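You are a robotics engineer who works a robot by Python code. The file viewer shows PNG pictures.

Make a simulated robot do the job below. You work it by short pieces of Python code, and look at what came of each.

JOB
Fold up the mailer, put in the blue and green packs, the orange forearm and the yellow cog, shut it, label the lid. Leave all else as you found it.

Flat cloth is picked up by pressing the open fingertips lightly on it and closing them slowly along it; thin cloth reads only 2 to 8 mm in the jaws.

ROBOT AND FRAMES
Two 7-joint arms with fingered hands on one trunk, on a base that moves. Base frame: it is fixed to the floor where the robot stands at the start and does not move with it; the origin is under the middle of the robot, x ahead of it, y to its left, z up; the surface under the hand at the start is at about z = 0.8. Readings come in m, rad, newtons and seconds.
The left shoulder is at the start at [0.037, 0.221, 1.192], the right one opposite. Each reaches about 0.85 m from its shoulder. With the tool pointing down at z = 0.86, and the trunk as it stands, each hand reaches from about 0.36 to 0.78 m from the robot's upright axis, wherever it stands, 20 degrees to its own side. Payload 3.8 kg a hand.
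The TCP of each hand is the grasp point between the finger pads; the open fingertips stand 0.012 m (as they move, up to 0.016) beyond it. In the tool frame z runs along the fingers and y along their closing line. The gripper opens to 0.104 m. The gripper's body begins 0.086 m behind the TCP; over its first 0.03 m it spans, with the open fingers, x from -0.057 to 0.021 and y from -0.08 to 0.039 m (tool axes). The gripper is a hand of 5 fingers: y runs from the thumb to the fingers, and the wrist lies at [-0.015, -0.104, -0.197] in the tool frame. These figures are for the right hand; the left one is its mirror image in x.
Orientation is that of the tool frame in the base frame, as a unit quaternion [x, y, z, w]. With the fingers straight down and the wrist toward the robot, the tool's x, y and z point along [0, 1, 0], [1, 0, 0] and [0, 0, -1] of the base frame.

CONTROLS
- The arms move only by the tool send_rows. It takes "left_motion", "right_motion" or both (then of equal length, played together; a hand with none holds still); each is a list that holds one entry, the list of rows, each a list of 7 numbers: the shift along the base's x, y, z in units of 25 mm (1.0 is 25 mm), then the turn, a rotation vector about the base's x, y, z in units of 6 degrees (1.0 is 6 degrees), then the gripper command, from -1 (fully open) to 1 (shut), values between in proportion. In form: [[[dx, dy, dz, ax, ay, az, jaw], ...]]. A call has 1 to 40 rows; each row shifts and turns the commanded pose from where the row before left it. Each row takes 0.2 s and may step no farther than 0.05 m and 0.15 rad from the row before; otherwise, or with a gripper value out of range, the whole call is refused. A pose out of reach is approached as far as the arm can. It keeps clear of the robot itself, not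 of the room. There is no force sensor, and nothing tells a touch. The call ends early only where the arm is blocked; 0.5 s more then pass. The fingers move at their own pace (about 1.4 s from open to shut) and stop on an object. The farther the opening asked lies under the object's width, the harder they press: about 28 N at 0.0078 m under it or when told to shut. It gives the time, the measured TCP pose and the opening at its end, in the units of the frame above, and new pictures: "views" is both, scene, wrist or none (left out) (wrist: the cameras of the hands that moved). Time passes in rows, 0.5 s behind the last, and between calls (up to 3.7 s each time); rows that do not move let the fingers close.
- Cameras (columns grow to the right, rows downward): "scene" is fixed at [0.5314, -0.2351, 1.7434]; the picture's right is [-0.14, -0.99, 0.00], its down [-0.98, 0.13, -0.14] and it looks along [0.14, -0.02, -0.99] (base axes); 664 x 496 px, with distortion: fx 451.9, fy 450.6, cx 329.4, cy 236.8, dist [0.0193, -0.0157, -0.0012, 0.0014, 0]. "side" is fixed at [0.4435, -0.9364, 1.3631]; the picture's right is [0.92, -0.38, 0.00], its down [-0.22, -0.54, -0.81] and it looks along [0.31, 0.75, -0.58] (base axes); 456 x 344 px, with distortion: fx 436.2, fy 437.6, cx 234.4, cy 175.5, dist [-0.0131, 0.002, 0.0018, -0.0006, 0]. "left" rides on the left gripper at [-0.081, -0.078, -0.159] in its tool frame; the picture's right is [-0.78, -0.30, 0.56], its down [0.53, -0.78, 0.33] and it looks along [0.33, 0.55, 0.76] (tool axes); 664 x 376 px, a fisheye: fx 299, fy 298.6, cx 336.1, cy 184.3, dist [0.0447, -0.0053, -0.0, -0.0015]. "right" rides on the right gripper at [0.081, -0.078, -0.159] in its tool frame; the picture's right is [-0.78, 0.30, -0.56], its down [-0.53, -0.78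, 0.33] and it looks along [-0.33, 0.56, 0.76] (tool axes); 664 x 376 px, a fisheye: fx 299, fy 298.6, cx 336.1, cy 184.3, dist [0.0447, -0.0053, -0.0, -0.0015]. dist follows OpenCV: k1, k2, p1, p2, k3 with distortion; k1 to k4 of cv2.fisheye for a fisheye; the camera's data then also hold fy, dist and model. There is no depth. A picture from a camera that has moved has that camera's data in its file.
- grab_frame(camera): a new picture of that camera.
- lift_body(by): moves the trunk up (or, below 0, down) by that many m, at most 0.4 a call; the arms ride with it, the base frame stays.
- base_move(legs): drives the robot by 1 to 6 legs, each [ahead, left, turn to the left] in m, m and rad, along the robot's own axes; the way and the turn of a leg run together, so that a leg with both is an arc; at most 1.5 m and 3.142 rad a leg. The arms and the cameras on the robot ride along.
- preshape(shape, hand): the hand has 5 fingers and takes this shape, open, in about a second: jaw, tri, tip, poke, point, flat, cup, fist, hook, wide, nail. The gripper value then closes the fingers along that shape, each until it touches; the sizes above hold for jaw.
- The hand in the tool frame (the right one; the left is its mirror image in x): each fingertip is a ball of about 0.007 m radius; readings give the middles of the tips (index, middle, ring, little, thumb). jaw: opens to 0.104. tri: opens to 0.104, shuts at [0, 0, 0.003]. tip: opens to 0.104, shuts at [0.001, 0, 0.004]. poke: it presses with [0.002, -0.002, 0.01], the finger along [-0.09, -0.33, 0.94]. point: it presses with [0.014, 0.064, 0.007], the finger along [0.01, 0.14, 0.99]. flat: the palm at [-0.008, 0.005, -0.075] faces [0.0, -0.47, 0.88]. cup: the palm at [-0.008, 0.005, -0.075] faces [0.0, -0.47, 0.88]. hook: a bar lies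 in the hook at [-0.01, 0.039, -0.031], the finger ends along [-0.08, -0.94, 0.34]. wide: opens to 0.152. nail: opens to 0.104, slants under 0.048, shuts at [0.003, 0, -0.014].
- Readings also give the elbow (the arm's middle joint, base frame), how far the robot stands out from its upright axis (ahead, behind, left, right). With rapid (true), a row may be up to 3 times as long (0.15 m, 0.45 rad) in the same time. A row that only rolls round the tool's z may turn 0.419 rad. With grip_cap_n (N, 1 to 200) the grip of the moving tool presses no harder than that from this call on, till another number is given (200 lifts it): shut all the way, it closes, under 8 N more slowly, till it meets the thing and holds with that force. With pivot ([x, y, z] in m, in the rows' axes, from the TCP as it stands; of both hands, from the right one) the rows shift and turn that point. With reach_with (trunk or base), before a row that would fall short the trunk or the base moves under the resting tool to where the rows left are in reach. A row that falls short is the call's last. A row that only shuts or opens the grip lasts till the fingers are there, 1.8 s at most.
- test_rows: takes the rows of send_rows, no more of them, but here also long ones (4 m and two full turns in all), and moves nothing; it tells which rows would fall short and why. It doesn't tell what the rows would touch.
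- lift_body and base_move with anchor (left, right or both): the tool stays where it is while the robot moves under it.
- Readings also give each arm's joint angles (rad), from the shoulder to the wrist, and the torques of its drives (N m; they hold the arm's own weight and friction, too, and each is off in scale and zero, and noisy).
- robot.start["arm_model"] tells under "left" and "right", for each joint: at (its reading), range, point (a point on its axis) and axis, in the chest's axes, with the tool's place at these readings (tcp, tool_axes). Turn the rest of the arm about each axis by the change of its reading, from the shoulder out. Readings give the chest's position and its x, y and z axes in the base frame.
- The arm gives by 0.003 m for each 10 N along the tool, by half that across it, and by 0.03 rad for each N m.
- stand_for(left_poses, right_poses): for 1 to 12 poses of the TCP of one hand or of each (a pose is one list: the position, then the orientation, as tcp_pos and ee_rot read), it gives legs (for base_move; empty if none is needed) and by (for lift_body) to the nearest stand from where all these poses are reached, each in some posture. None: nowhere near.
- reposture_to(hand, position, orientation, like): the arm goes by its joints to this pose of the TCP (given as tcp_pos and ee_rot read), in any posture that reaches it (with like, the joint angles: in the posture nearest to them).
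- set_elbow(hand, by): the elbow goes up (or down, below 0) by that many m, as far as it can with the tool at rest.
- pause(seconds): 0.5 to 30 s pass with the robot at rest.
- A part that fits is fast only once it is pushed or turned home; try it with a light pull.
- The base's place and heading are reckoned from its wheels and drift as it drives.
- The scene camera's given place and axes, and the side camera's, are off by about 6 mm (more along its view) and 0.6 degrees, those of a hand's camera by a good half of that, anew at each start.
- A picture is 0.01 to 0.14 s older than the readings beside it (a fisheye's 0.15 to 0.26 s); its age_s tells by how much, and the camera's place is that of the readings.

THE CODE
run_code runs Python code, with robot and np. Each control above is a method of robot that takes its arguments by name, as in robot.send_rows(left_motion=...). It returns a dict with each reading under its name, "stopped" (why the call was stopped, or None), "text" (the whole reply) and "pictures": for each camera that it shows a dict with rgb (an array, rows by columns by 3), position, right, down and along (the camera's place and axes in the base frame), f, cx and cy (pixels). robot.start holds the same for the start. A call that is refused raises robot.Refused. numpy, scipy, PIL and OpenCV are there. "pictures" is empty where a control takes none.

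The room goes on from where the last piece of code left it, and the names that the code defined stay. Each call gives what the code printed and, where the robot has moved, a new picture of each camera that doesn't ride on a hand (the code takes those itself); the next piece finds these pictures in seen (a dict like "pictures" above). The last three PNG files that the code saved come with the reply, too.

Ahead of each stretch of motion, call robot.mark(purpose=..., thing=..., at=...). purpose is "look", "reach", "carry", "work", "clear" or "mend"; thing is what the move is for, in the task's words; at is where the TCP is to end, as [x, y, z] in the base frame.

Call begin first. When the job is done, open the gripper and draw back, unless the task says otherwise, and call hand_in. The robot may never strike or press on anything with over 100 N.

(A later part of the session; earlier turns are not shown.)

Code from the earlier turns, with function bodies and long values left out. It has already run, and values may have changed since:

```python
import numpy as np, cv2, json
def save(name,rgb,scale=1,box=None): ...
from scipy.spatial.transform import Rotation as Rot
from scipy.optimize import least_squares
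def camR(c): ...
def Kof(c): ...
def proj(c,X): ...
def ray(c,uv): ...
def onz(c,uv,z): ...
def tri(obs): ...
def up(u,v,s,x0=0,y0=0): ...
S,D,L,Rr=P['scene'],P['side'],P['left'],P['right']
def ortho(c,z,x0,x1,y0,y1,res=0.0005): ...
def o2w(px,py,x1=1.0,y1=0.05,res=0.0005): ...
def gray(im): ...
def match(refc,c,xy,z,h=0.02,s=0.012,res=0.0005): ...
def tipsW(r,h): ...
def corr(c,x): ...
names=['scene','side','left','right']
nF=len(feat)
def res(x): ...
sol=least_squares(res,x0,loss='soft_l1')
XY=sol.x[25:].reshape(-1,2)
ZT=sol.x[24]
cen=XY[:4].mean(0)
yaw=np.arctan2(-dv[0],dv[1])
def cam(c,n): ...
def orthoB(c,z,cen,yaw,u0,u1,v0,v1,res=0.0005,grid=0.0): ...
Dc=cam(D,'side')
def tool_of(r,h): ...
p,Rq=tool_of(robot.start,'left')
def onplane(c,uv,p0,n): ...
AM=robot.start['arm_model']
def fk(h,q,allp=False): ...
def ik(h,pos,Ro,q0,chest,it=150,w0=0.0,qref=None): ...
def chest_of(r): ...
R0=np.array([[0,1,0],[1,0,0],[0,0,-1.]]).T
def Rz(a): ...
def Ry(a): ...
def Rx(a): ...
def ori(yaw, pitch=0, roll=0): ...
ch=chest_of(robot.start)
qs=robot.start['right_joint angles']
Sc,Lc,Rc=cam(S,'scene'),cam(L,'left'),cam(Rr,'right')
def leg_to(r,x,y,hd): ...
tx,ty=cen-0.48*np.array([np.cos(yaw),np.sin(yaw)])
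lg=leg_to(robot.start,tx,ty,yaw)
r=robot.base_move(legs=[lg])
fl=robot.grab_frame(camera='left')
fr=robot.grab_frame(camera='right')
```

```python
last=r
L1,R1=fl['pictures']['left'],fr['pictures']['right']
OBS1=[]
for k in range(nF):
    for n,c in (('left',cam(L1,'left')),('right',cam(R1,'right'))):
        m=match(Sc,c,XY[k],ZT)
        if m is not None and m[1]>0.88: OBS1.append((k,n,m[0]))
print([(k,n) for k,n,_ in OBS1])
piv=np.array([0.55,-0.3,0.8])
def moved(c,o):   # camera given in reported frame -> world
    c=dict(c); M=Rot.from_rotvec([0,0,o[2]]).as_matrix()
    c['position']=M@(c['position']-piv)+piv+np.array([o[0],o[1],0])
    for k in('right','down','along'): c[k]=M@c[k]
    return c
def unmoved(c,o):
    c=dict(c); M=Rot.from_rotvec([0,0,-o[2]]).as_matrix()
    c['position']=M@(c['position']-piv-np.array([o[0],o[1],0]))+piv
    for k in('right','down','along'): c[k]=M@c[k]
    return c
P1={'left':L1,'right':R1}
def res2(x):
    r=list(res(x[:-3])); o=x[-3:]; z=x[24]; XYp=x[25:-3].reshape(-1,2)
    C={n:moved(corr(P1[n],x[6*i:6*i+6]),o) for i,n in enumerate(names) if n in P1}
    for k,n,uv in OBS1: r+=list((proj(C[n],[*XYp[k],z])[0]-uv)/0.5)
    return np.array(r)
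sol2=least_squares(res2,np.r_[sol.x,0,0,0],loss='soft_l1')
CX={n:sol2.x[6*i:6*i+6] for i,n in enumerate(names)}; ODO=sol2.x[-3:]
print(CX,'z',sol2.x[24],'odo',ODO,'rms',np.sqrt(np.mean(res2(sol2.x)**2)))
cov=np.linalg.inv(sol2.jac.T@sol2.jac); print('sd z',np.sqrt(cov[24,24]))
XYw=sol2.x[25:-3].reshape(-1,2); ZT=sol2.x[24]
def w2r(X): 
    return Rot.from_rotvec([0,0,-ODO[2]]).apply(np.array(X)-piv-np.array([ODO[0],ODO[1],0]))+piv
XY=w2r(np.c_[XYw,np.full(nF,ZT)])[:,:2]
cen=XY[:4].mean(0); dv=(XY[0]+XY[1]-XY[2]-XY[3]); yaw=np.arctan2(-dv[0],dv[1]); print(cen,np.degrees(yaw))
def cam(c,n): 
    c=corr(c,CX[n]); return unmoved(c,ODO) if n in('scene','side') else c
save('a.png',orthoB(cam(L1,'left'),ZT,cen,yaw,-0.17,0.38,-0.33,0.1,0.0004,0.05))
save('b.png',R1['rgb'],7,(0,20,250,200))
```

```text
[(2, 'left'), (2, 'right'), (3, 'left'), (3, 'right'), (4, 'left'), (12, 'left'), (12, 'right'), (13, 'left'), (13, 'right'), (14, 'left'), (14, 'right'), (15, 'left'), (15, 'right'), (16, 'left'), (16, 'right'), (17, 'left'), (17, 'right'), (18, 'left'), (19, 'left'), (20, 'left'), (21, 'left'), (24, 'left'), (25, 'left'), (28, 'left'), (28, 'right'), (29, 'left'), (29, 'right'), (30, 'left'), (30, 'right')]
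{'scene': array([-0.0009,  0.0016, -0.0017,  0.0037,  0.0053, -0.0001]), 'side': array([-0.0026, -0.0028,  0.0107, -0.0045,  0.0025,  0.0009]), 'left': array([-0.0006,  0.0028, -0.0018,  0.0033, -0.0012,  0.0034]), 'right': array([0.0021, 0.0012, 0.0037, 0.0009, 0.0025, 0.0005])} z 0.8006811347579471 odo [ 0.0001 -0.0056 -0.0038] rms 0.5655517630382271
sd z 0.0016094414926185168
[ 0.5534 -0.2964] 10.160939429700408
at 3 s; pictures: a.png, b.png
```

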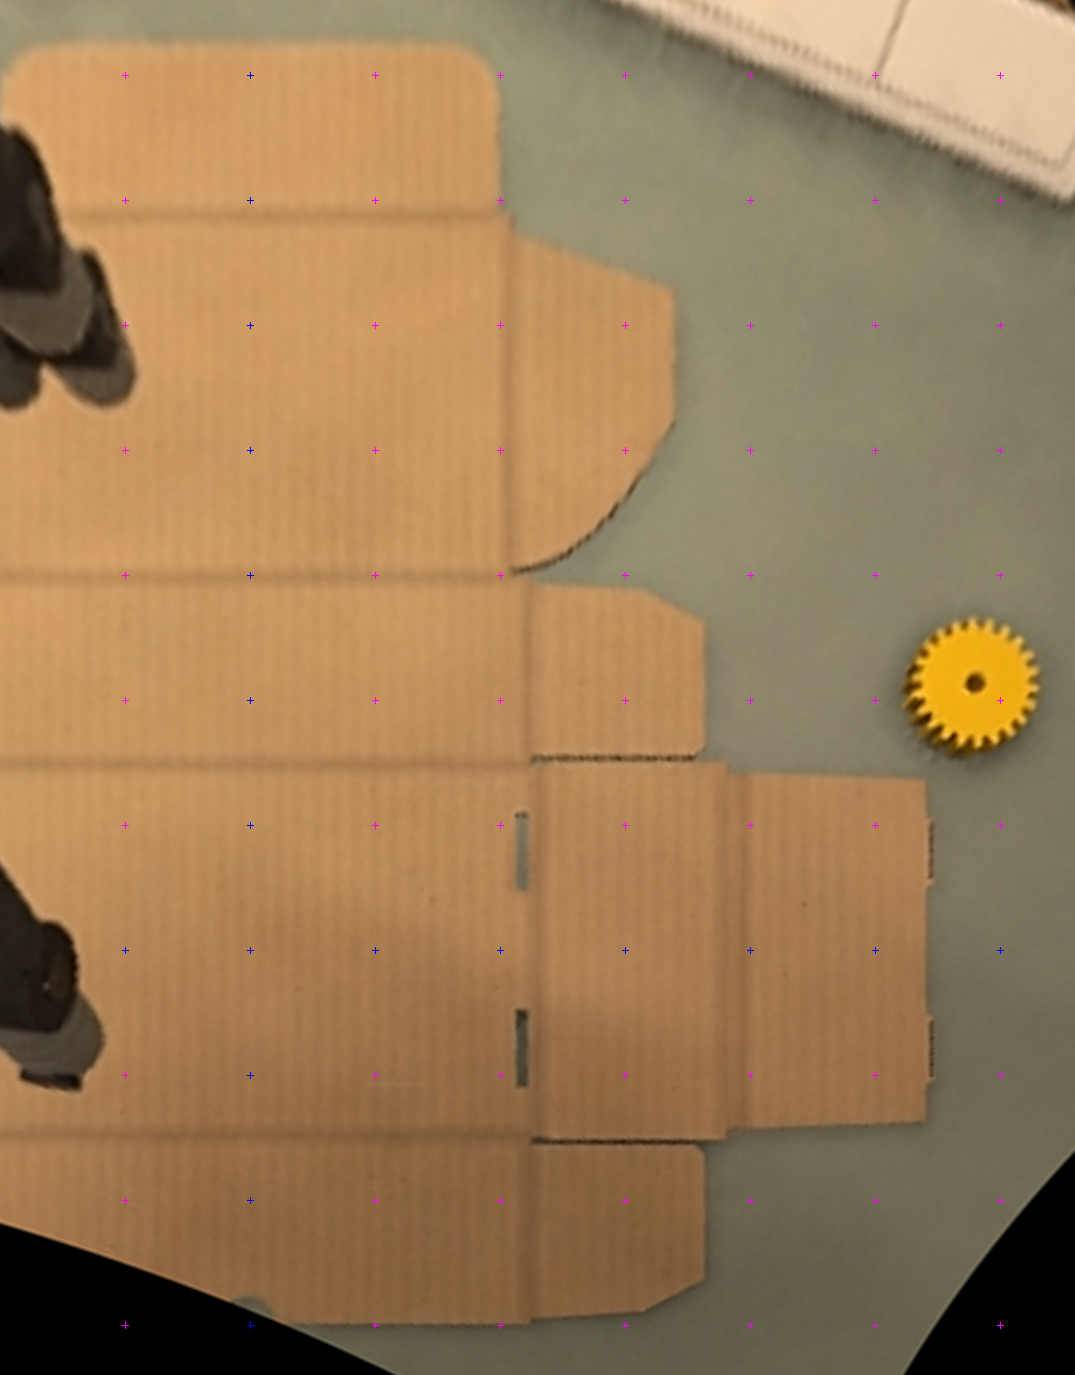

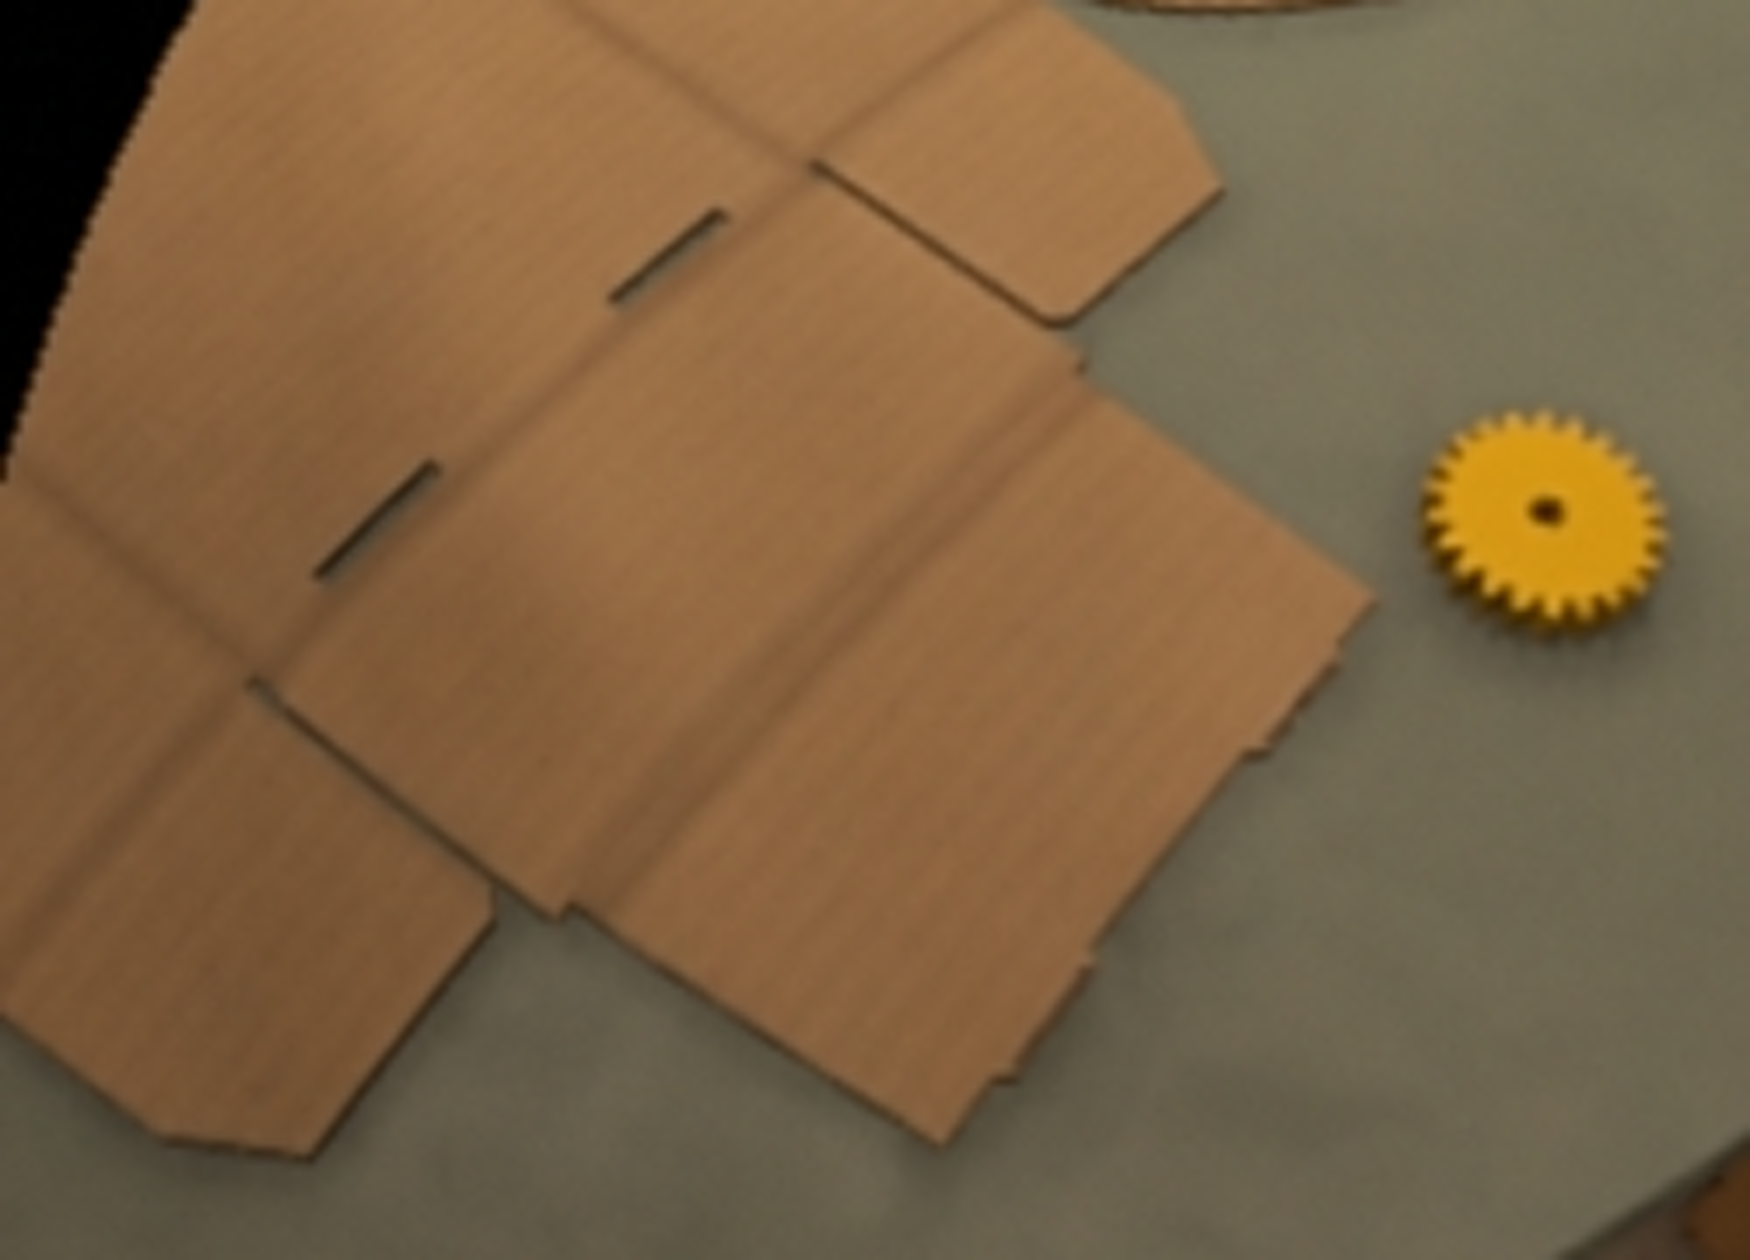

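```python
Z0=0.7990   # table top, to be refined by touch
class Fr:
    def __init__(s,cen,yaw): s.cen=np.array(cen,float); s.yaw=float(yaw)
    @property
    def R(s): return Rz(np.degrees(s.yaw))
    def w(s,p): return np.array(p,float)@s.R.T+np.array([s.cen[0],s.cen[1],Z0])
    def b(s,X): return (np.array(X,float)-np.array([s.cen[0],s.cen[1],Z0]))@s.R
B=Fr(cen,yaw)
def W(p,yw=0,pt=0,rl=0,j=-1,off=(0,0,0),n=None,F=None):
    F=F or B; Rm=F.R@ori(yw,pt,rl)
    return dict(p=F.w(p)-Rm@np.array(off,float),R=Rm,j=j,n=n,off=np.array(off,float))
CMD={}
def resync(h,r=None,j=None):
    r=r or last; p,Rq=tool_of(r,h); CMD[h]=dict(p=p,R=Rq.as_matrix(),j=CMD[h]['j'] if j is None else j)
resync('left',j=-1); resync('right',j=-1)
for h in CMD: CMD[h]['R']=Rz(np.degrees(0.178))@R0
def expand(h,wps,step=0.035,rot=0.135):
    out=[]; c=CMD[h]
    for w in wps:
        rv=Rot.from_matrix(w['R']@c['R'].T).as_rotvec(); off=w.get('off',np.zeros(3))
        a=c['p']+c['R']@off; b=w['p']+w['R']@off
        n=w.get('n') or max(1,int(np.ceil(max(np.linalg.norm(w['p']-c['p'])/step,np.linalg.norm(rv)/rot))))
        for k in range(1,n+1):
            t=k/n; Rm=Rot.from_rotvec(rv*t).as_matrix()@c['R']
            out.append(dict(p=a+(b-a)*t-Rm@off,R=Rm,j=c['j']+(w['j']-c['j'])*t))
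        c=w
    return out
def torows(c,seq):
    rows=[]
    for s in seq:
        rv=Rot.from_matrix(s['R']@c['R'].T).as_rotvec()
        rows.append([*map(float,(s['p']-c['p'])/0.025),*map(float,np.degrees(rv)/6),float(np.clip(s['j'],-1,1))]); c=s
    return rows
def plan(left=None,right=None,**kw):
    seq={h:expand(h,w,**kw) for h,w in (('left',left),('right',right)) if w}
    n=max(len(s) for s in seq.values())
    for h in seq: seq[h]+=[seq[h][-1]]*(n-len(seq[h]))
    return seq
def test(left=None,right=None,**kw):
    seq=plan(left,right,**kw)
    t=robot.test_rows(**{h+'_motion':[torows(CMD[h],s)[:40]] for h,s in seq.items()}); print(len(list(seq.values())[0]),'rows:',t['text']); return seq
def eul(Rm,F=None):
    F=F or B; M=F.R.T@Rm@R0.T; a=Rot.from_matrix(M).as_euler('ZXY',degrees=True); return np.round([a[0],-a[2],a[1]],1)
def status(r=None,hs=('left','right')):
    r=r or last
    for h in hs:
        p,Rq=tool_of(r,h); e=B.R.T@(p-CMD[h]['p'])*1000
        print(h,r[h+'_shape'],'tcp',B.b(p),'ypr',eul(Rq.as_matrix()),'err mm',e.round(1),'deg',np.degrees(Rot.from_matrix(Rq.as_matrix()@CMD[h]['R'].T).as_rotvec()@B.R).round(1),'w',r[h+'_grip_width'])
        T=B.b(tipsW(r,h)); print('   idx',T[0],'mid',T[1],'thumb',T[4],'| tool idx',r[h+'_fingertips'][0],'th',r[h+'_fingertips'][4])
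        print('   q',r[h+'_joint angles'],'tau',r[h+'_joint torques'],'elbow',B.b(r[h+'_elbow']).round(2))
def go(left=None,right=None,cap=None,quiet=False,**kw):
    global last
    seq=plan(left,right,**kw); n=len(list(seq.values())[0])
    for i in range(0,n,40):
        a={h+'_motion':[torows(CMD[h],s[i:i+40])] for h,s in seq.items()}
        if cap: a['grip_cap_n']=cap
        last=robot.send_rows(**a)
        for h,s in seq.items(): CMD[h]=dict(s[i:i+40][-1])
        if last['stopped']: print('STOPPED',last['stopped']); print(last['text'][:600]); break
    if not quiet: print('t',last['time'],n,'rows'); status(hs=list(seq))
    return last['stopped'] is None
def grab(n): return cam(robot.grab_frame(camera=n)['pictures'][n],n)
def mark(purpose,thing,w): robot.mark(purpose=purpose,thing=thing,at=[float(x) for x in (w['p'] if isinstance(w,dict) else w)])
status()
for yw,pt in [(-30,20),(-45,30),(-20,30),(0,20)]:
    s=test(left=[W((-0.17,0.09,0.06),yw,pt),W((-0.16,0.09,0.0),yw,pt)],right=[W((0.01,-0.04,0.04),80,0)])
```

```text
left jaw tcp [-0.0052 -0.0272  0.2232] ypr [-0. -0.  0.] err mm [0. 0. 0.] deg [ 0.   0.  -0.1] w 0.1037
   idx [ 0.0529 -0.0332  0.2195] mid [ 0.0535 -0.0162  0.219 ] thumb [-0.0643 -0.0271  0.221 ] | tool idx [-0.0059, 0.0581, 0.0037] th [0.0001, -0.0591, 0.0022]
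   q [0.841, -0.026, -0.71, 1.899, 0.051, -1.993, 0.73] tau [12.61, -2.38, 3.08, 3.61, -0.57, 0.52, 0.15] elbow [-0.23  0.2   0.2 ]
right jaw tcp [-0.0875 -0.4267  0.1956] ypr [-0. -0.  0.] err mm [0. 0. 0.] deg [ 0.   0.  -0.1] w 0.1037
   idx [-0.0293 -0.4207  0.1923] mid [-0.0286 -0.4378  0.1922] thumb [-0.146  -0.4264  0.1937] | tool idx [0.006, 0.0582, 0.0033] th [0.0003, -0.0585, 0.0019]
   q [0.597, 2.119, -0.784, 2.196, 1.592, -0.52, 0.415] tau [4.07, 13.92, 5.99, -1.84, -0.32, 0.64, 0.01] elbow [-0.49 -0.48  0.52]
13 rows: left hand would fall short: row 6, 7, 8 (row 6: joint 4 at its end (1 is at the shoulder); short by 0.021 m and 0.052 rad; another posture of the arm reaches the last pose; with reach_with the robot looks for a place from which the rows are in reach)
left fingertips at the last pose, as now bent (base frame): [[0.43, -0.262, 0.816], [0.437, -0.246, 0.816], [0.442, -0.23, 0.82], [0.439, -0.213, 0.836], [0.328, -0.218, 0.777]]
right fingertips at the last pose, as now bent (base frame): [[0.564, -0.277, 0.834], [0.581, -0.276, 0.833], [0.598, -0.276, 0.837], [0.613, -0.278, 0.856], [0.57, -0.394, 0.835]]
13 rows: left hand would fall short: row 6, 7, 8 (row 6: joint 4 at its end (1 is at the shoulder); short by 0.031 m and 0.105 rad; another posture of the arm reaches the last pose; with reach_with the robot looks for a place from which the rows are in reach)
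left fingertips at the last pose, as now bent (base frame): [[0.419, -0.272, 0.826], [0.43, -0.258, 0.825], [0.438, -0.244, 0.829], [0.437, -0.225, 0.844], [0.339, -0.208, 0.768]]
right fingertips at the last pose, as now bent (base frame): [[0.564, -0.277, 0.834], [0.581, -0.276, 0.833], [0.598, -0.276, 0.837], [0.613, -0.278, 0.856], [0.57, -0.394, 0.835]]
13 rows: left hand would fall short: row 6, 7, 8 (row 6: joint 4 at its end (1 is at the shoulder); short by 0.03 m and 0.07 rad; another posture of the arm reaches the last pose; with reach_with the robot looks for a place from which the rows are in reach)
left fingertips at the last pose, as now bent (base frame): [[0.43, -0.252, 0.825], [0.434, -0.235, 0.825], [0.436, -0.218, 0.829], [0.426, -0.202, 0.844], [0.33, -0.228, 0.768]]
right fingertips at the last pose, as now bent (base frame): [[0.564, -0.277, 0.834], [0.581, -0.276, 0.833], [0.598, -0.276, 0.837], [0.613, -0.278, 0.856], [0.57, -0.394, 0.835]]
13 rows: left hand would fall short: row 7, 8 (row 7: joint 4 at its end (1 is at the shoulder); short by 0.012 m and 0.017 rad; another posture of the arm reaches the last pose; with reach_with the robot looks for a place from which the rows are in reach)
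left fingertips at the last pose, as now bent (base frame): [[0.435, -0.233, 0.816], [0.434, -0.216, 0.816], [0.43, -0.2, 0.82], [0.419, -0.186, 0.836], [0.326, -0.247, 0.777]]
right fingertips at the last pose, as now bent (base frame): [[0.564, -0.277, 0.834], [0.581, -0.276, 0.833], [0.598, -0.276, 0.837], [0.613, -0.278, 0.856], [0.57, -0.394, 0.835]]
at 3 s; pictures: scene, side
```

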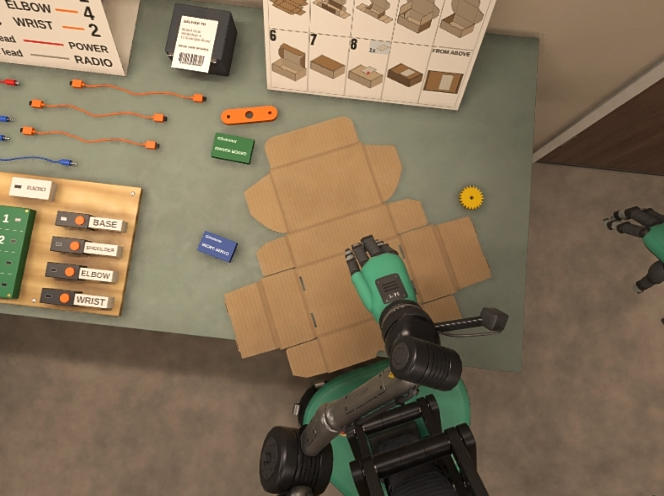

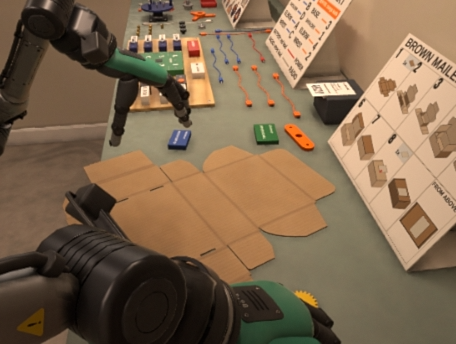

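```python
lw=[W((-0.06,0.08,0.12),-25,8,j=-0.4),W((-0.12,0.10,0.06),-38,16,j=0.1),W((-0.155,0.095,0.035),-40,20,j=0.35,n=3)]
rw=[W((-0.03,-0.22,0.12),50,0,n=7),W((0.012,-0.04,0.03),80,0,n=7)]
s=test(left=lw,right=rw)
```

```text
14 rows: every row is in reach
left fingertips at the last pose, as now bent (base frame): [[0.429, -0.264, 0.851], [0.439, -0.25, 0.851], [0.447, -0.235, 0.855], [0.446, -0.218, 0.872], [0.336, -0.204, 0.812]]
right fingertips at the last pose, as now bent (base frame): [[0.566, -0.277, 0.824], [0.583, -0.276, 0.823], [0.6, -0.276, 0.827], [0.615, -0.278, 0.846], [0.573, -0.394, 0.825]]
at 3 s; pictures: scene, side
```

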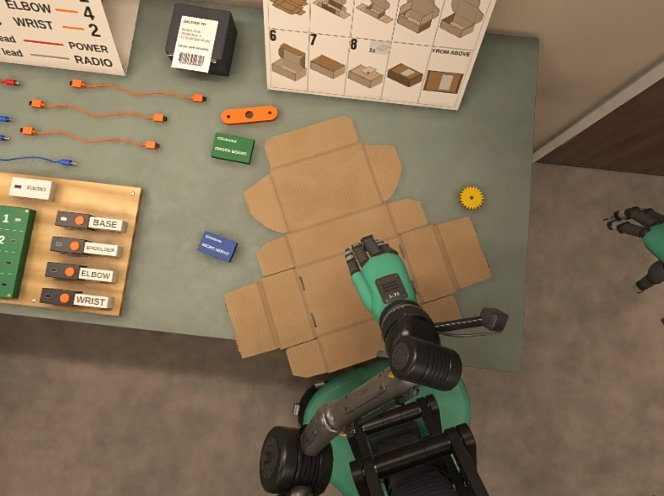

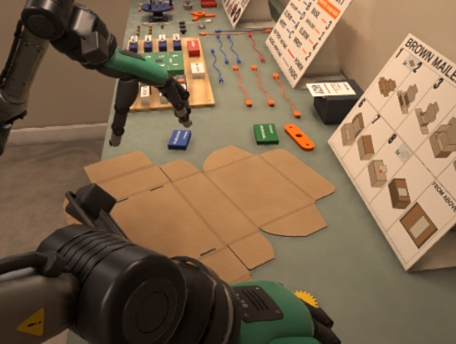

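```python
mark('reach','mailer front wall',lw[-1])
last=robot.preshape(shape='nail',hand='left'); print(last['left_fingertips'],last['left_grip_width'])
go(left=lw,right=rw)
print(last['left_fingertips'],last['chest position'])
gl,gr=grab('left'),grab('right')
save('a.png',gl['rgb'],2); save('b.png',gr['rgb'],2)
```

```text
[[0.0001, 0.0574, 0.0016], [0.0081, -0.0044, -0.0455], [0.0251, -0.0062, -0.0519], [0.0376, -0.009, -0.056], [0.0001, -0.0591, 0.0022]] 0.0975
t 7.9 14 rows
left nail tcp [-0.1561  0.0947  0.0359] ypr [-40.1  19.8   0.1] err mm [-1.1 -0.3  0.9] deg [ 0.3  0.1 -0.1] w 0.0341
   idx [-0.1437  0.0814  0.0576] mid [-0.1656  0.1146  0.0791] thumb [-0.1791  0.1118  0.0405] | tool idx [-0.0022, 0.0243, -0.0143] th [-0.0017, -0.0254, -0.014]
   q [-0.279, 1.033, -0.456, 2.445, 0.204, -0.555, 0.466] tau [3.87, 6.25, 3.53, 4.94, -0.37, 0.7, 0.11] elbow [-0.48  0.47  0.23]
right jaw tcp [ 0.0127 -0.0394  0.0277] ypr [80.1  0.2  0.1] err mm [ 0.7  0.6 -2.3] deg [0.2 0.1 0.1] w 0.1036
   idx [0.0169 0.019  0.0246] mid [0.0338 0.0167 0.0245] thumb [ 0.0024 -0.0969  0.0256] | tool idx [0.006, 0.0582, 0.0033] th [0.0003, -0.0585, 0.0019]
   q [0.838, 0.511, -0.897, 1.522, 1.283, -1.18, -0.74] tau [13.37, 0.6, 5.59, 3.49, 0.49, 0.54, -0.01] elbow [-0.25 -0.35  0.21]
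[[-0.0022, 0.0243, -0.0143], [0.0092, -0.0043, -0.0474], [0.0245, -0.0072, -0.0552], [0.0363, -0.0084, -0.062], [-0.0017, -0.0254, -0.014]] [0.0754, -0.3829, 1.1958]
at 8 s; pictures: scene, side, a.png, b.png
```

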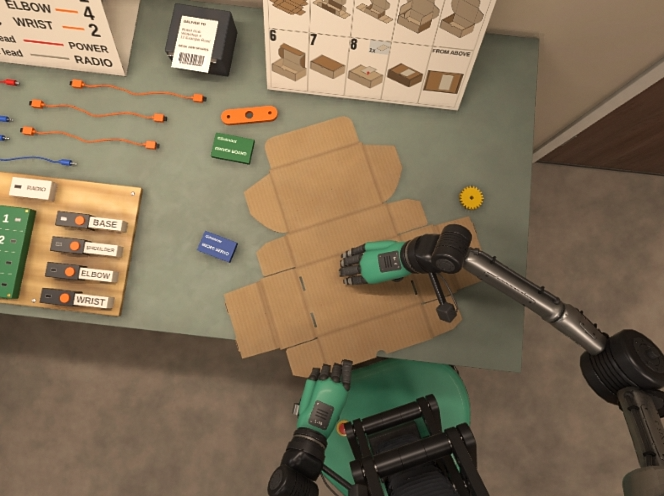

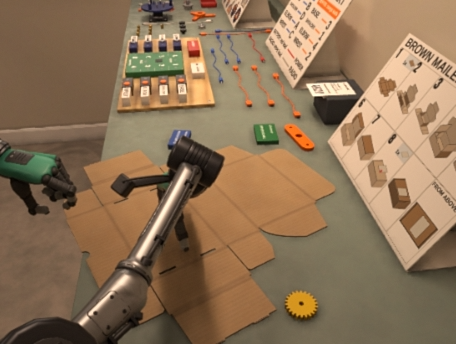

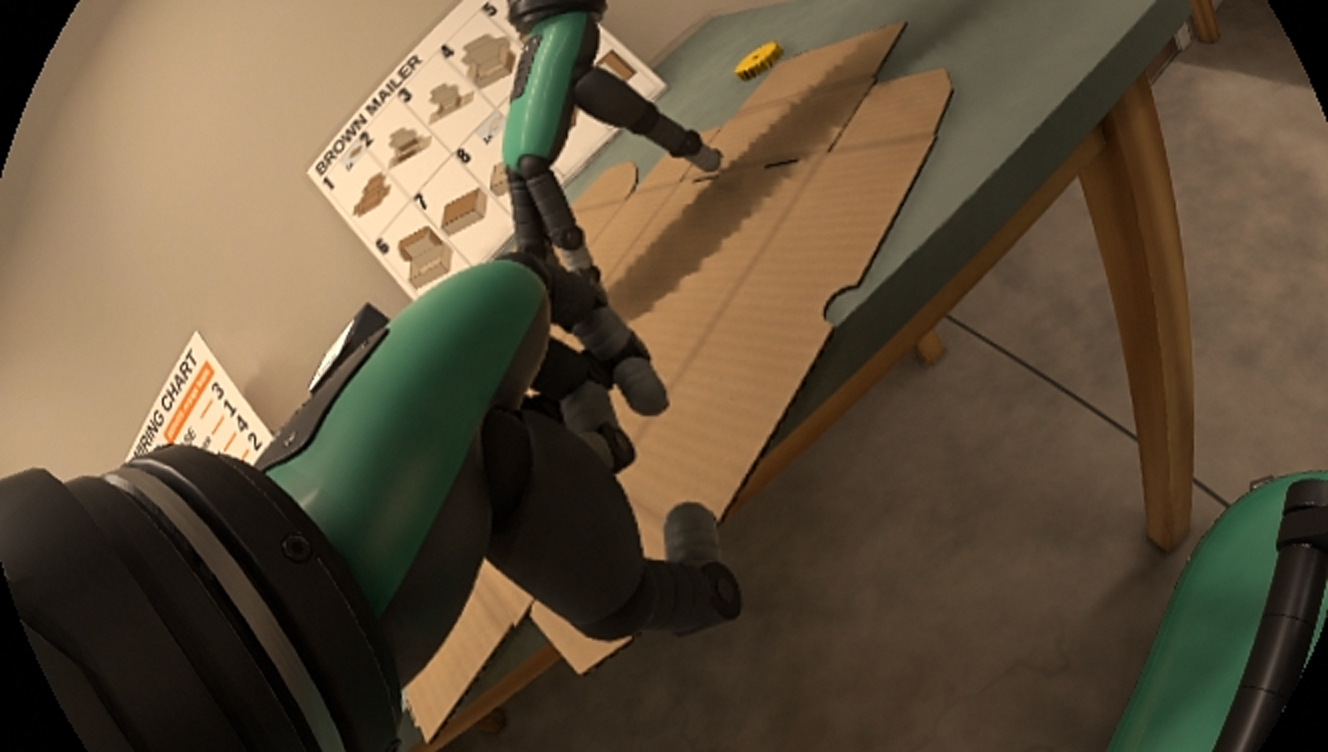

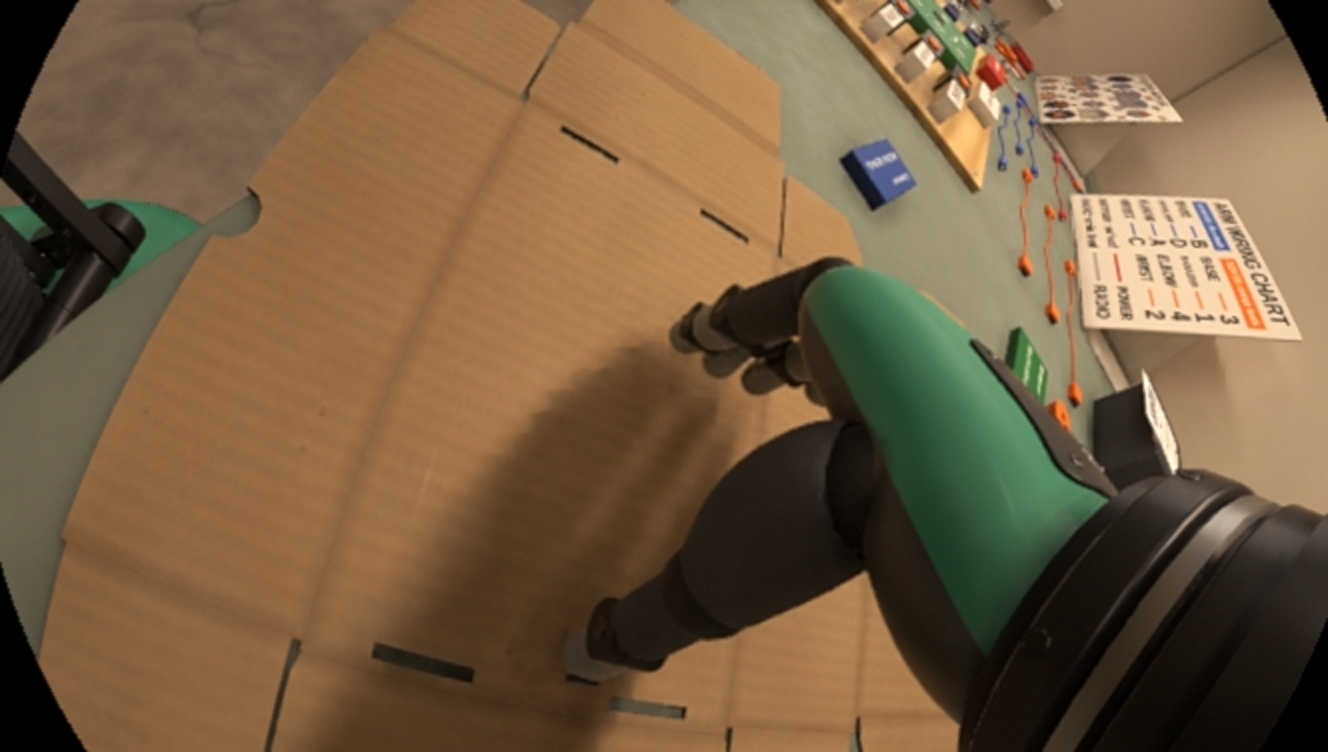

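```python
def dots(c,X,im,s,box,col=(255,0,0)):
    for uv in proj(c,X):
        cv2.circle(im,(int(round((uv[0]-box[0]+0.5)*s-0.5)),int(round((uv[1]-box[1]+0.5)*s-0.5))),3,col,-1)
def crop(c,box,s,X=None):
    im=cv2.resize(c['rgb'][box[1]:box[3],box[0]:box[2]],None,fx=s,fy=s,interpolation=cv2.INTER_CUBIC).copy()
    if X is not None: dots(c,X,im,s,box)
    return im
def bright(im,g=0.65): return (255*(im/255.)**g).astype(np.uint8)
sd=cam(seen['side'],'side'); sc=cam(seen['scene'],'scene')
T=np.r_[tipsW(last,'left'),tipsW(last,'right')]
save('a.png',bright(crop(sd,(0,135,100,235),12,T)))
save('b.png',bright(crop(gl,(240,40,400,340),5,T)))
save('c.png',bright(crop(sc,(280,230,400,420),7,T)))
```

```text
at 8 s; pictures: a.png, b.png, c.png
```

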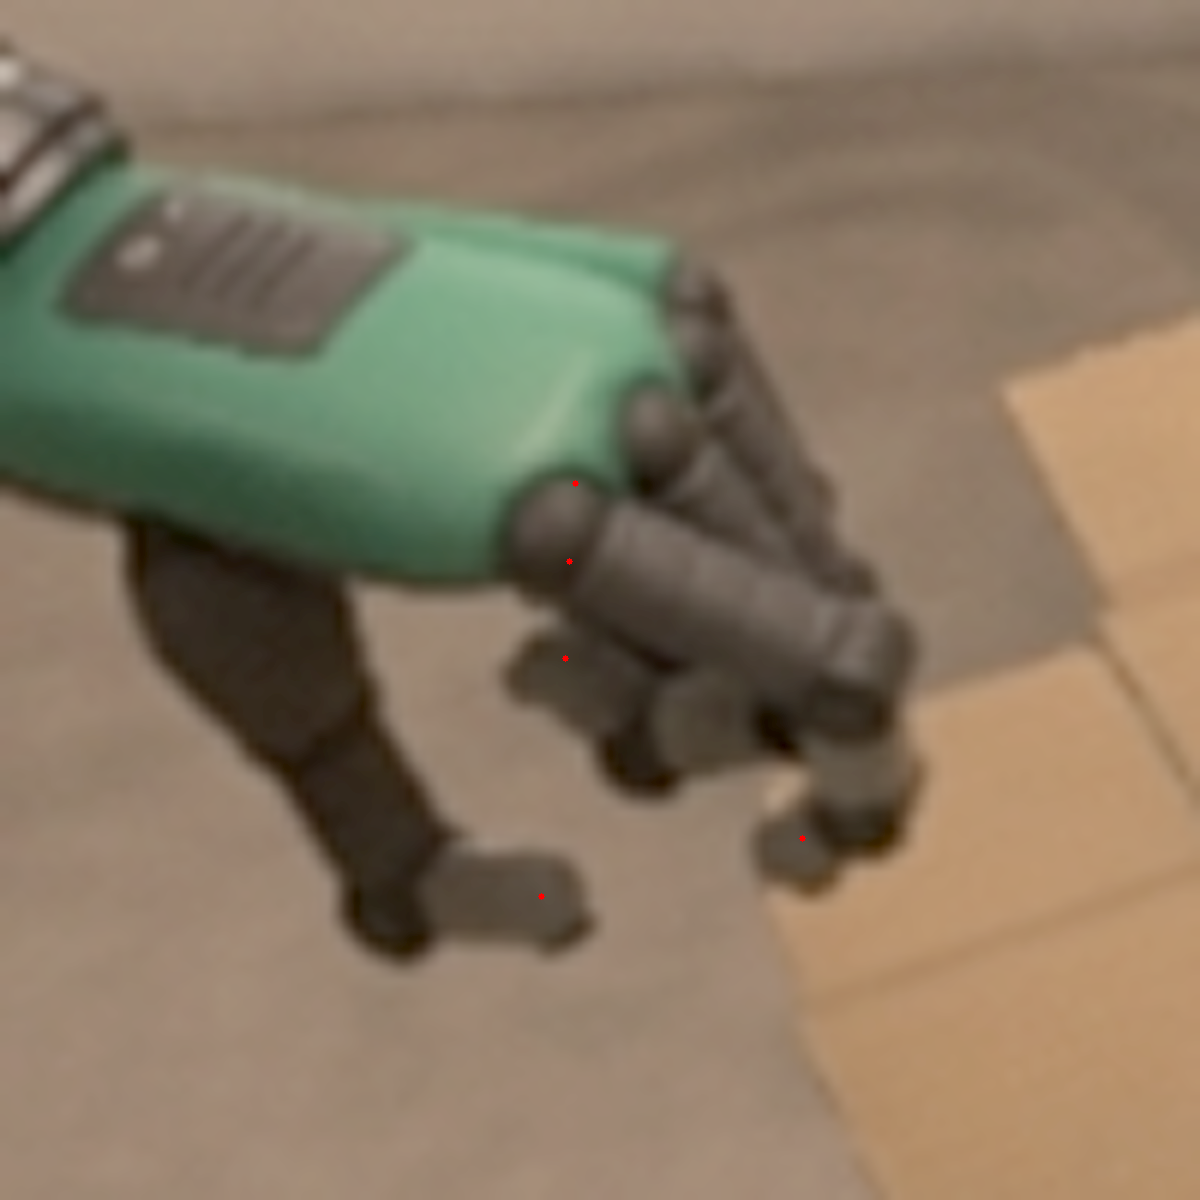

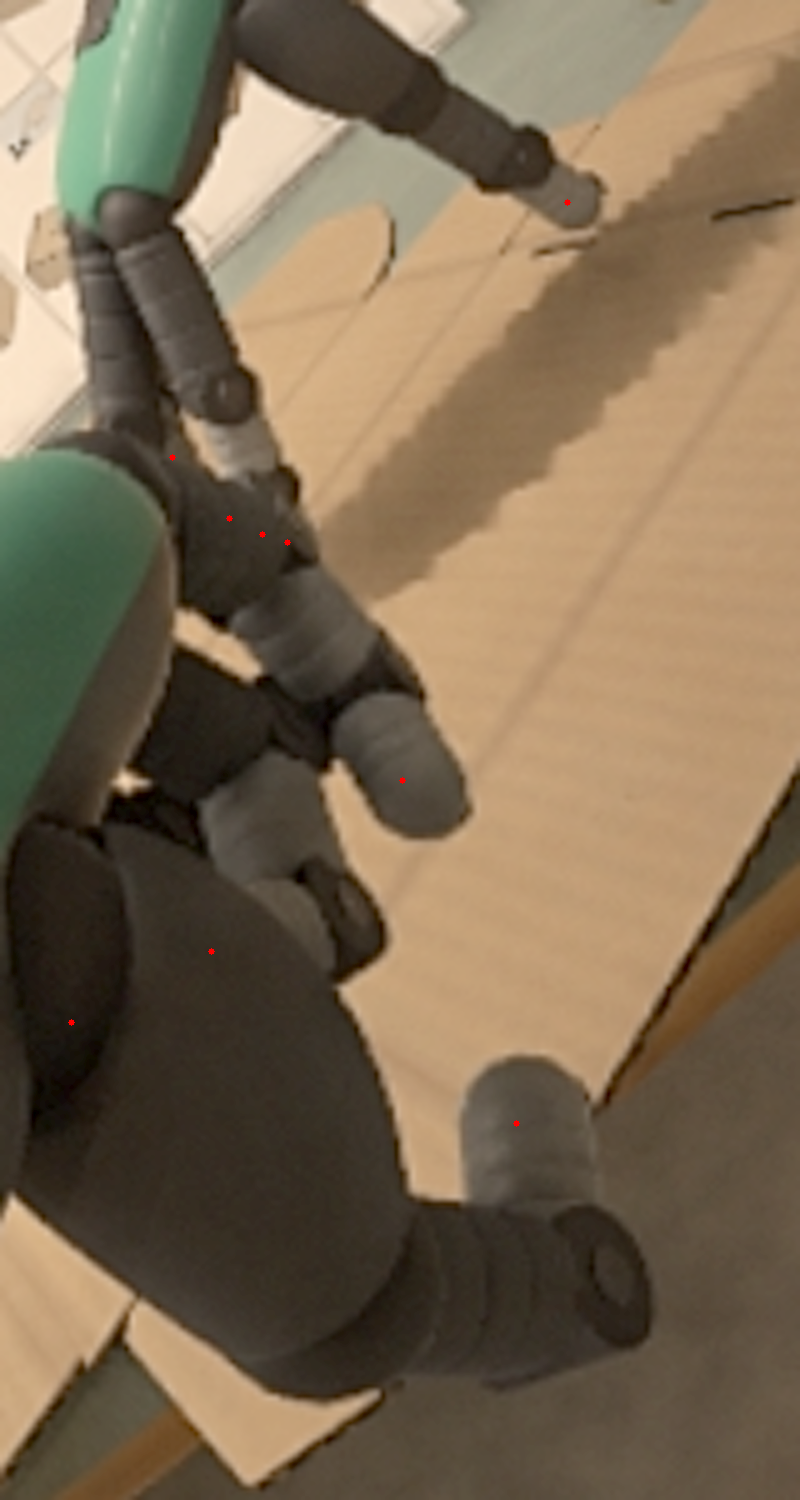

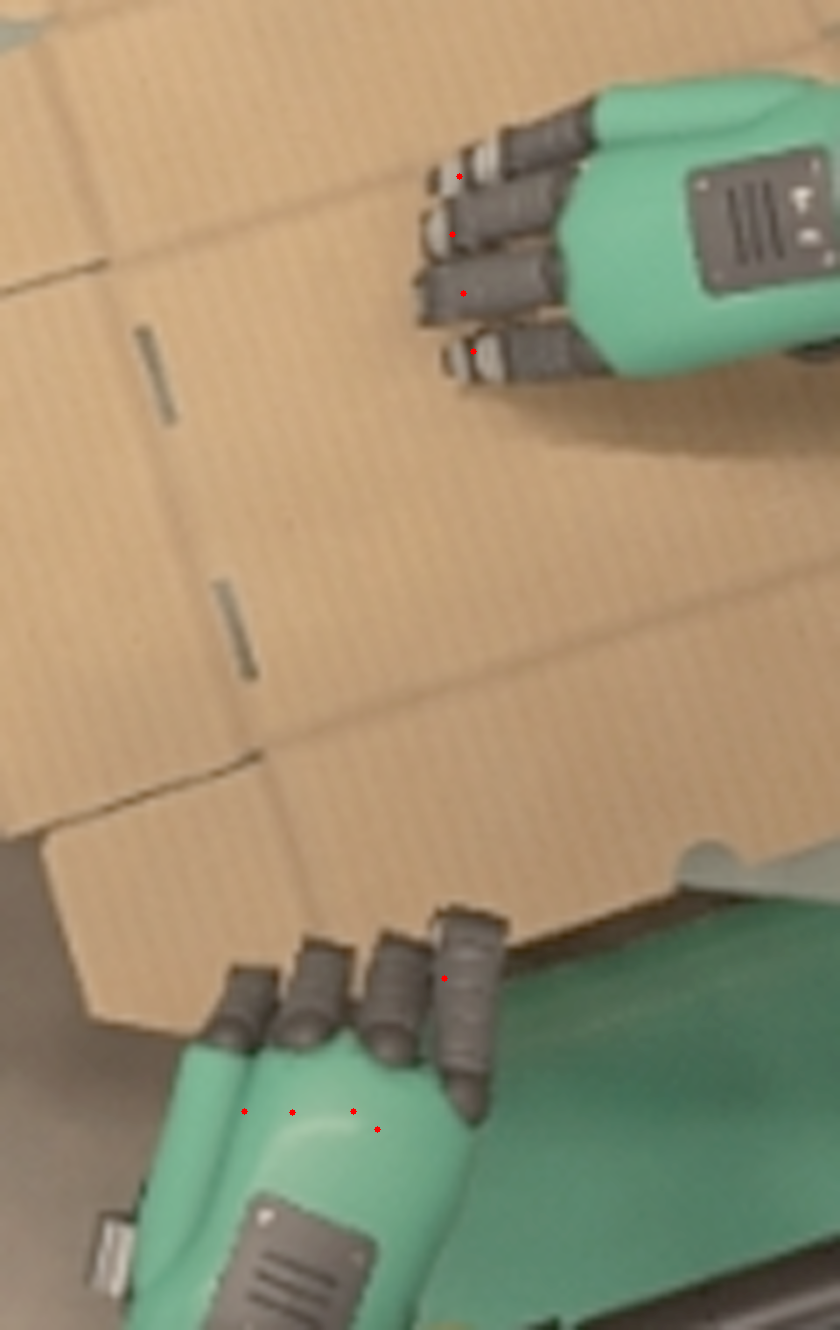

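```python
p,Rq=tool_of(last,'left')
for nm,a,b in [('tIP',(395,895),(550,1270)),('ttip',(545,897),(528,1120)),('iDIP',(865,810),(370,705)),('itip',(800,848),(415,785)),('iPIP',(858,670),(255,560)),('mDIP',(645,750),(330,925))]:
    X,e=tri([(sd,up(*a,12,0,135)),(gl,up(*b,5,240,40))]); print(nm,Rq.inv().apply(X-p),e)
for nm,uv,xo in [('tIP',(395,895),-0.002),('ttip',(545,897),-0.002),('tnail',(580,938),-0.002),('tMP',(315,715),-0.004),('tbase',(230,560),-0.005),('iMCP',(555,530),-0.014),('iPIP',(858,670),-0.008)]:
    X=onplane(sd,up(*uv,12,0,135),p+Rq.apply([xo,0,0]),Rq.apply([1,0,0])); print(nm,Rq.inv().apply(X-p))
mark('work','mailer base',W((0.012,-0.04,0.012),80,0))
for w_,n in ((0.019,2),):
    go(right=[W((0.012,-0.04,w_),80,0,n=n)])
```

```text
tIP [-0.0048 -0.0456 -0.0223] [array([ 0.1, -0.3]), array([1. , 0.1])]
ttip [-0.0022 -0.0251 -0.0133] [array([-0.1,  0.4]), array([-1.2, -0.1])]
iDIP [-0.0018  0.0367 -0.0161] [array([-0. ,  0.2]), array([-0.4, -0. ])]
itip [-0.003   0.0235 -0.013 ] [array([-0. ,  0.1]), array([-0.2, -0. ])]
iPIP [-0.0031  0.0505 -0.0389] [array([-0.1,  1. ]), array([-2.7, -0.3])]
mDIP [ 0.0051  0.0015 -0.0305] [array([-0.1,  0.3]), array([-1. , -0.1])]
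tIP [-0.002  -0.0492 -0.0202]
ttip [-0.002  -0.0245 -0.0139]
tnail [-0.002  -0.0238 -0.0053]
tMP [-0.004  -0.0378 -0.0551]
tbase [-0.005  -0.0318 -0.084 ]
iMCP [-0.014   0.0307 -0.0805]
iPIP [-0.008   0.0565 -0.0436]
t 8.8 2 rows
right jaw tcp [ 0.0112 -0.0411  0.0164] ypr [80.1  0.2  0.1] err mm [-0.8 -1.1 -2.6] deg [0.2 0.1 0.1] w 0.1036
   idx [0.0153 0.0172 0.0133] mid [0.0323 0.015  0.0132] thumb [ 0.0008 -0.0987  0.0143] | tool idx [0.006, 0.0582, 0.0033] th [0.0003, -0.0585, 0.0019]
   q [0.822, 0.51, -0.899, 1.504, 1.281, -1.164, -0.763] tau [13.16, 1.11, 5.5, 3.23, 0.45, 0.56, 0.0] elbow [-0.25 -0.34  0.21]
at 9 s; pictures: scene, side
```

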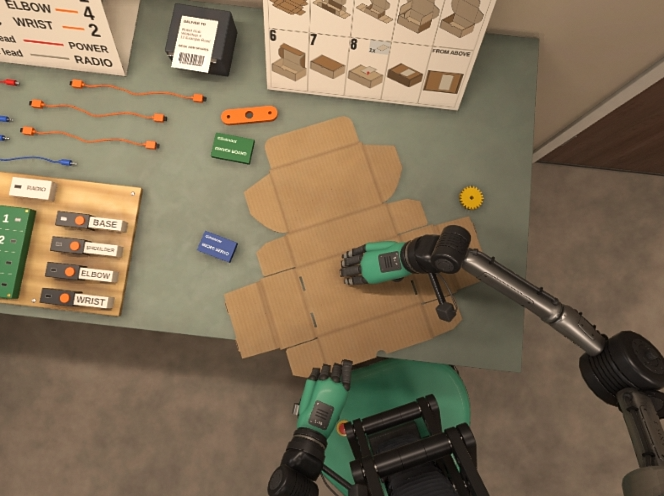

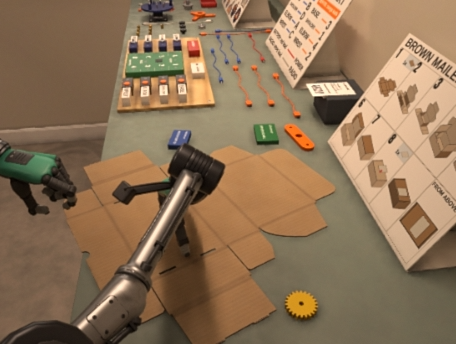

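```python
go(right=[W((0.012,-0.04,0.0135),80,0,n=2)])
print(last['right_fingertips'],last['chest position'])
```

```text
t 9.6 2 rows
right jaw tcp [ 0.0122 -0.0421  0.0138] ypr [80.1  0.7 -0.1] err mm [ 0.2 -2.1  0.3] deg [ 0.7 -0.2  0.1] w 0.1036
   idx [0.0164 0.0163 0.0112] mid [0.0334 0.014  0.0111] thumb [ 0.0019 -0.0997  0.0112] | tool idx [0.006, 0.0582, 0.0033] th [0.0003, -0.0585, 0.0019]
   q [0.815, 0.508, -0.897, 1.494, 1.285, -1.152, -0.777] tau [10.92, 2.28, 4.19, 2.84, 0.15, 0.34, -0.07] elbow [-0.25 -0.35  0.21]
[[0.006, 0.0582, 0.0033], [-0.0111, 0.0589, 0.0034], [-0.0285, 0.0596, -0.0001], [-0.0431, 0.0564, -0.0187], [0.0003, -0.0585, 0.0019]] [0.0759, -0.3832, 1.1953]
at 10 s; pictures: scene, side
```

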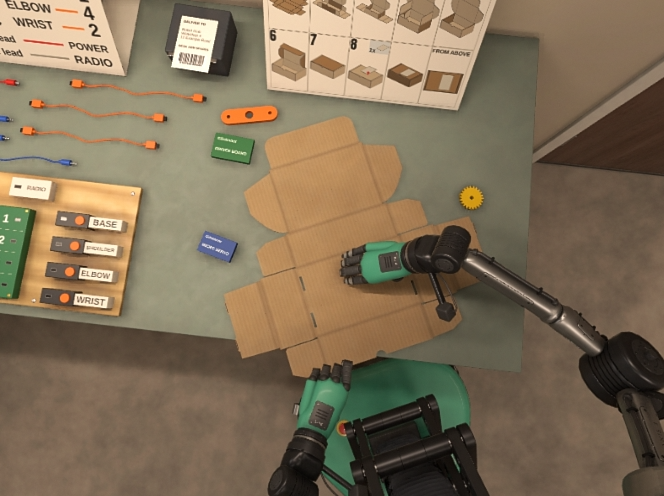

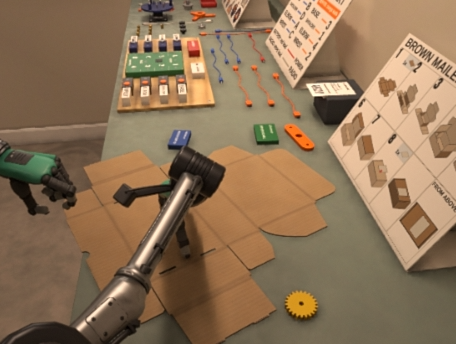

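```python
TH=np.array([-0.002,-0.025,-0.0137])
def frontpt(phi,r=0.066,v=0.088,o=0.0095):
    a=np.radians(phi); return (-0.0737-r*np.cos(a)-o*np.sin(a),v,0.001+r*np.sin(a)-o*np.cos(a))
def fw(phi,n=1): return W(frontpt(phi),-42,np.interp(phi,[0,40,90,130],[35,26,12,8]),j=0.35,off=TH,n=n)
lw=[W((-0.170,0.10,-0.011),-42,35,j=0.35,off=TH,n=3),W((-0.141,0.088,-0.011),-42,35,j=0.35,off=TH,n=2)]
arc=[fw(a) for a in (8,18,30,42,54,66,78,90,100,108,115)]
test(left=lw+arc)
mark('reach','mailer front wall',lw[-1])
go(left=lw,right=[W((0.012,-0.04,0.012),80,0,n=2)])
gl=grab('left'); save('a.png',bright(gl['rgb'],0.8),2)
```

```text
16 rows: every row is in reach
left fingertips at the last pose, as now bent (base frame): [[0.525, -0.246, 0.873], [0.503, -0.219, 0.901], [0.508, -0.203, 0.908], [0.512, -0.193, 0.915], [0.484, -0.22, 0.866]]
t 11.0 5 rows
left nail tcp [-0.119   0.0684 -0.0073] ypr [-42.2  35.    0. ] err mm [-0.4 -2.1  0.6] deg [ 0.  -0.  -0.2] w 0.0338
   idx [-0.1118  0.0589  0.0183] mid [-0.1356  0.0959  0.0291] thumb [-0.1415  0.0866 -0.0104] | tool idx [-0.0022, 0.0243, -0.0143] th [-0.0017, -0.0254, -0.014]
   q [-0.229, 0.836, -0.553, 2.126, 0.054, -0.113, 0.417] tau [3.34, 5.48, 3.38, 5.48, -0.17, 0.8, 0.1] elbow [-0.48  0.43  0.19]
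right jaw tcp [ 0.0125 -0.0419  0.0136] ypr [80.2  1.1 -0.1] err mm [ 0.5 -1.9  1.6] deg [ 1.1 -0.3  0.2] w 0.1037
   idx [0.0165 0.0165 0.0115] mid [0.0335 0.0143 0.0114] thumb [ 0.0022 -0.0994  0.0105] | tool idx [0.006, 0.0582, 0.0033] th [0.0003, -0.0585, 0.0019]
   q [0.812, 0.51, -0.894, 1.494, 1.29, -1.147, -0.785] tau [10.07, 2.07, 3.31, 1.84, -0.33, 0.26, -0.08] elbow [-0.25 -0.35  0.21]
at 11 s; pictures: scene, side, a.png
```

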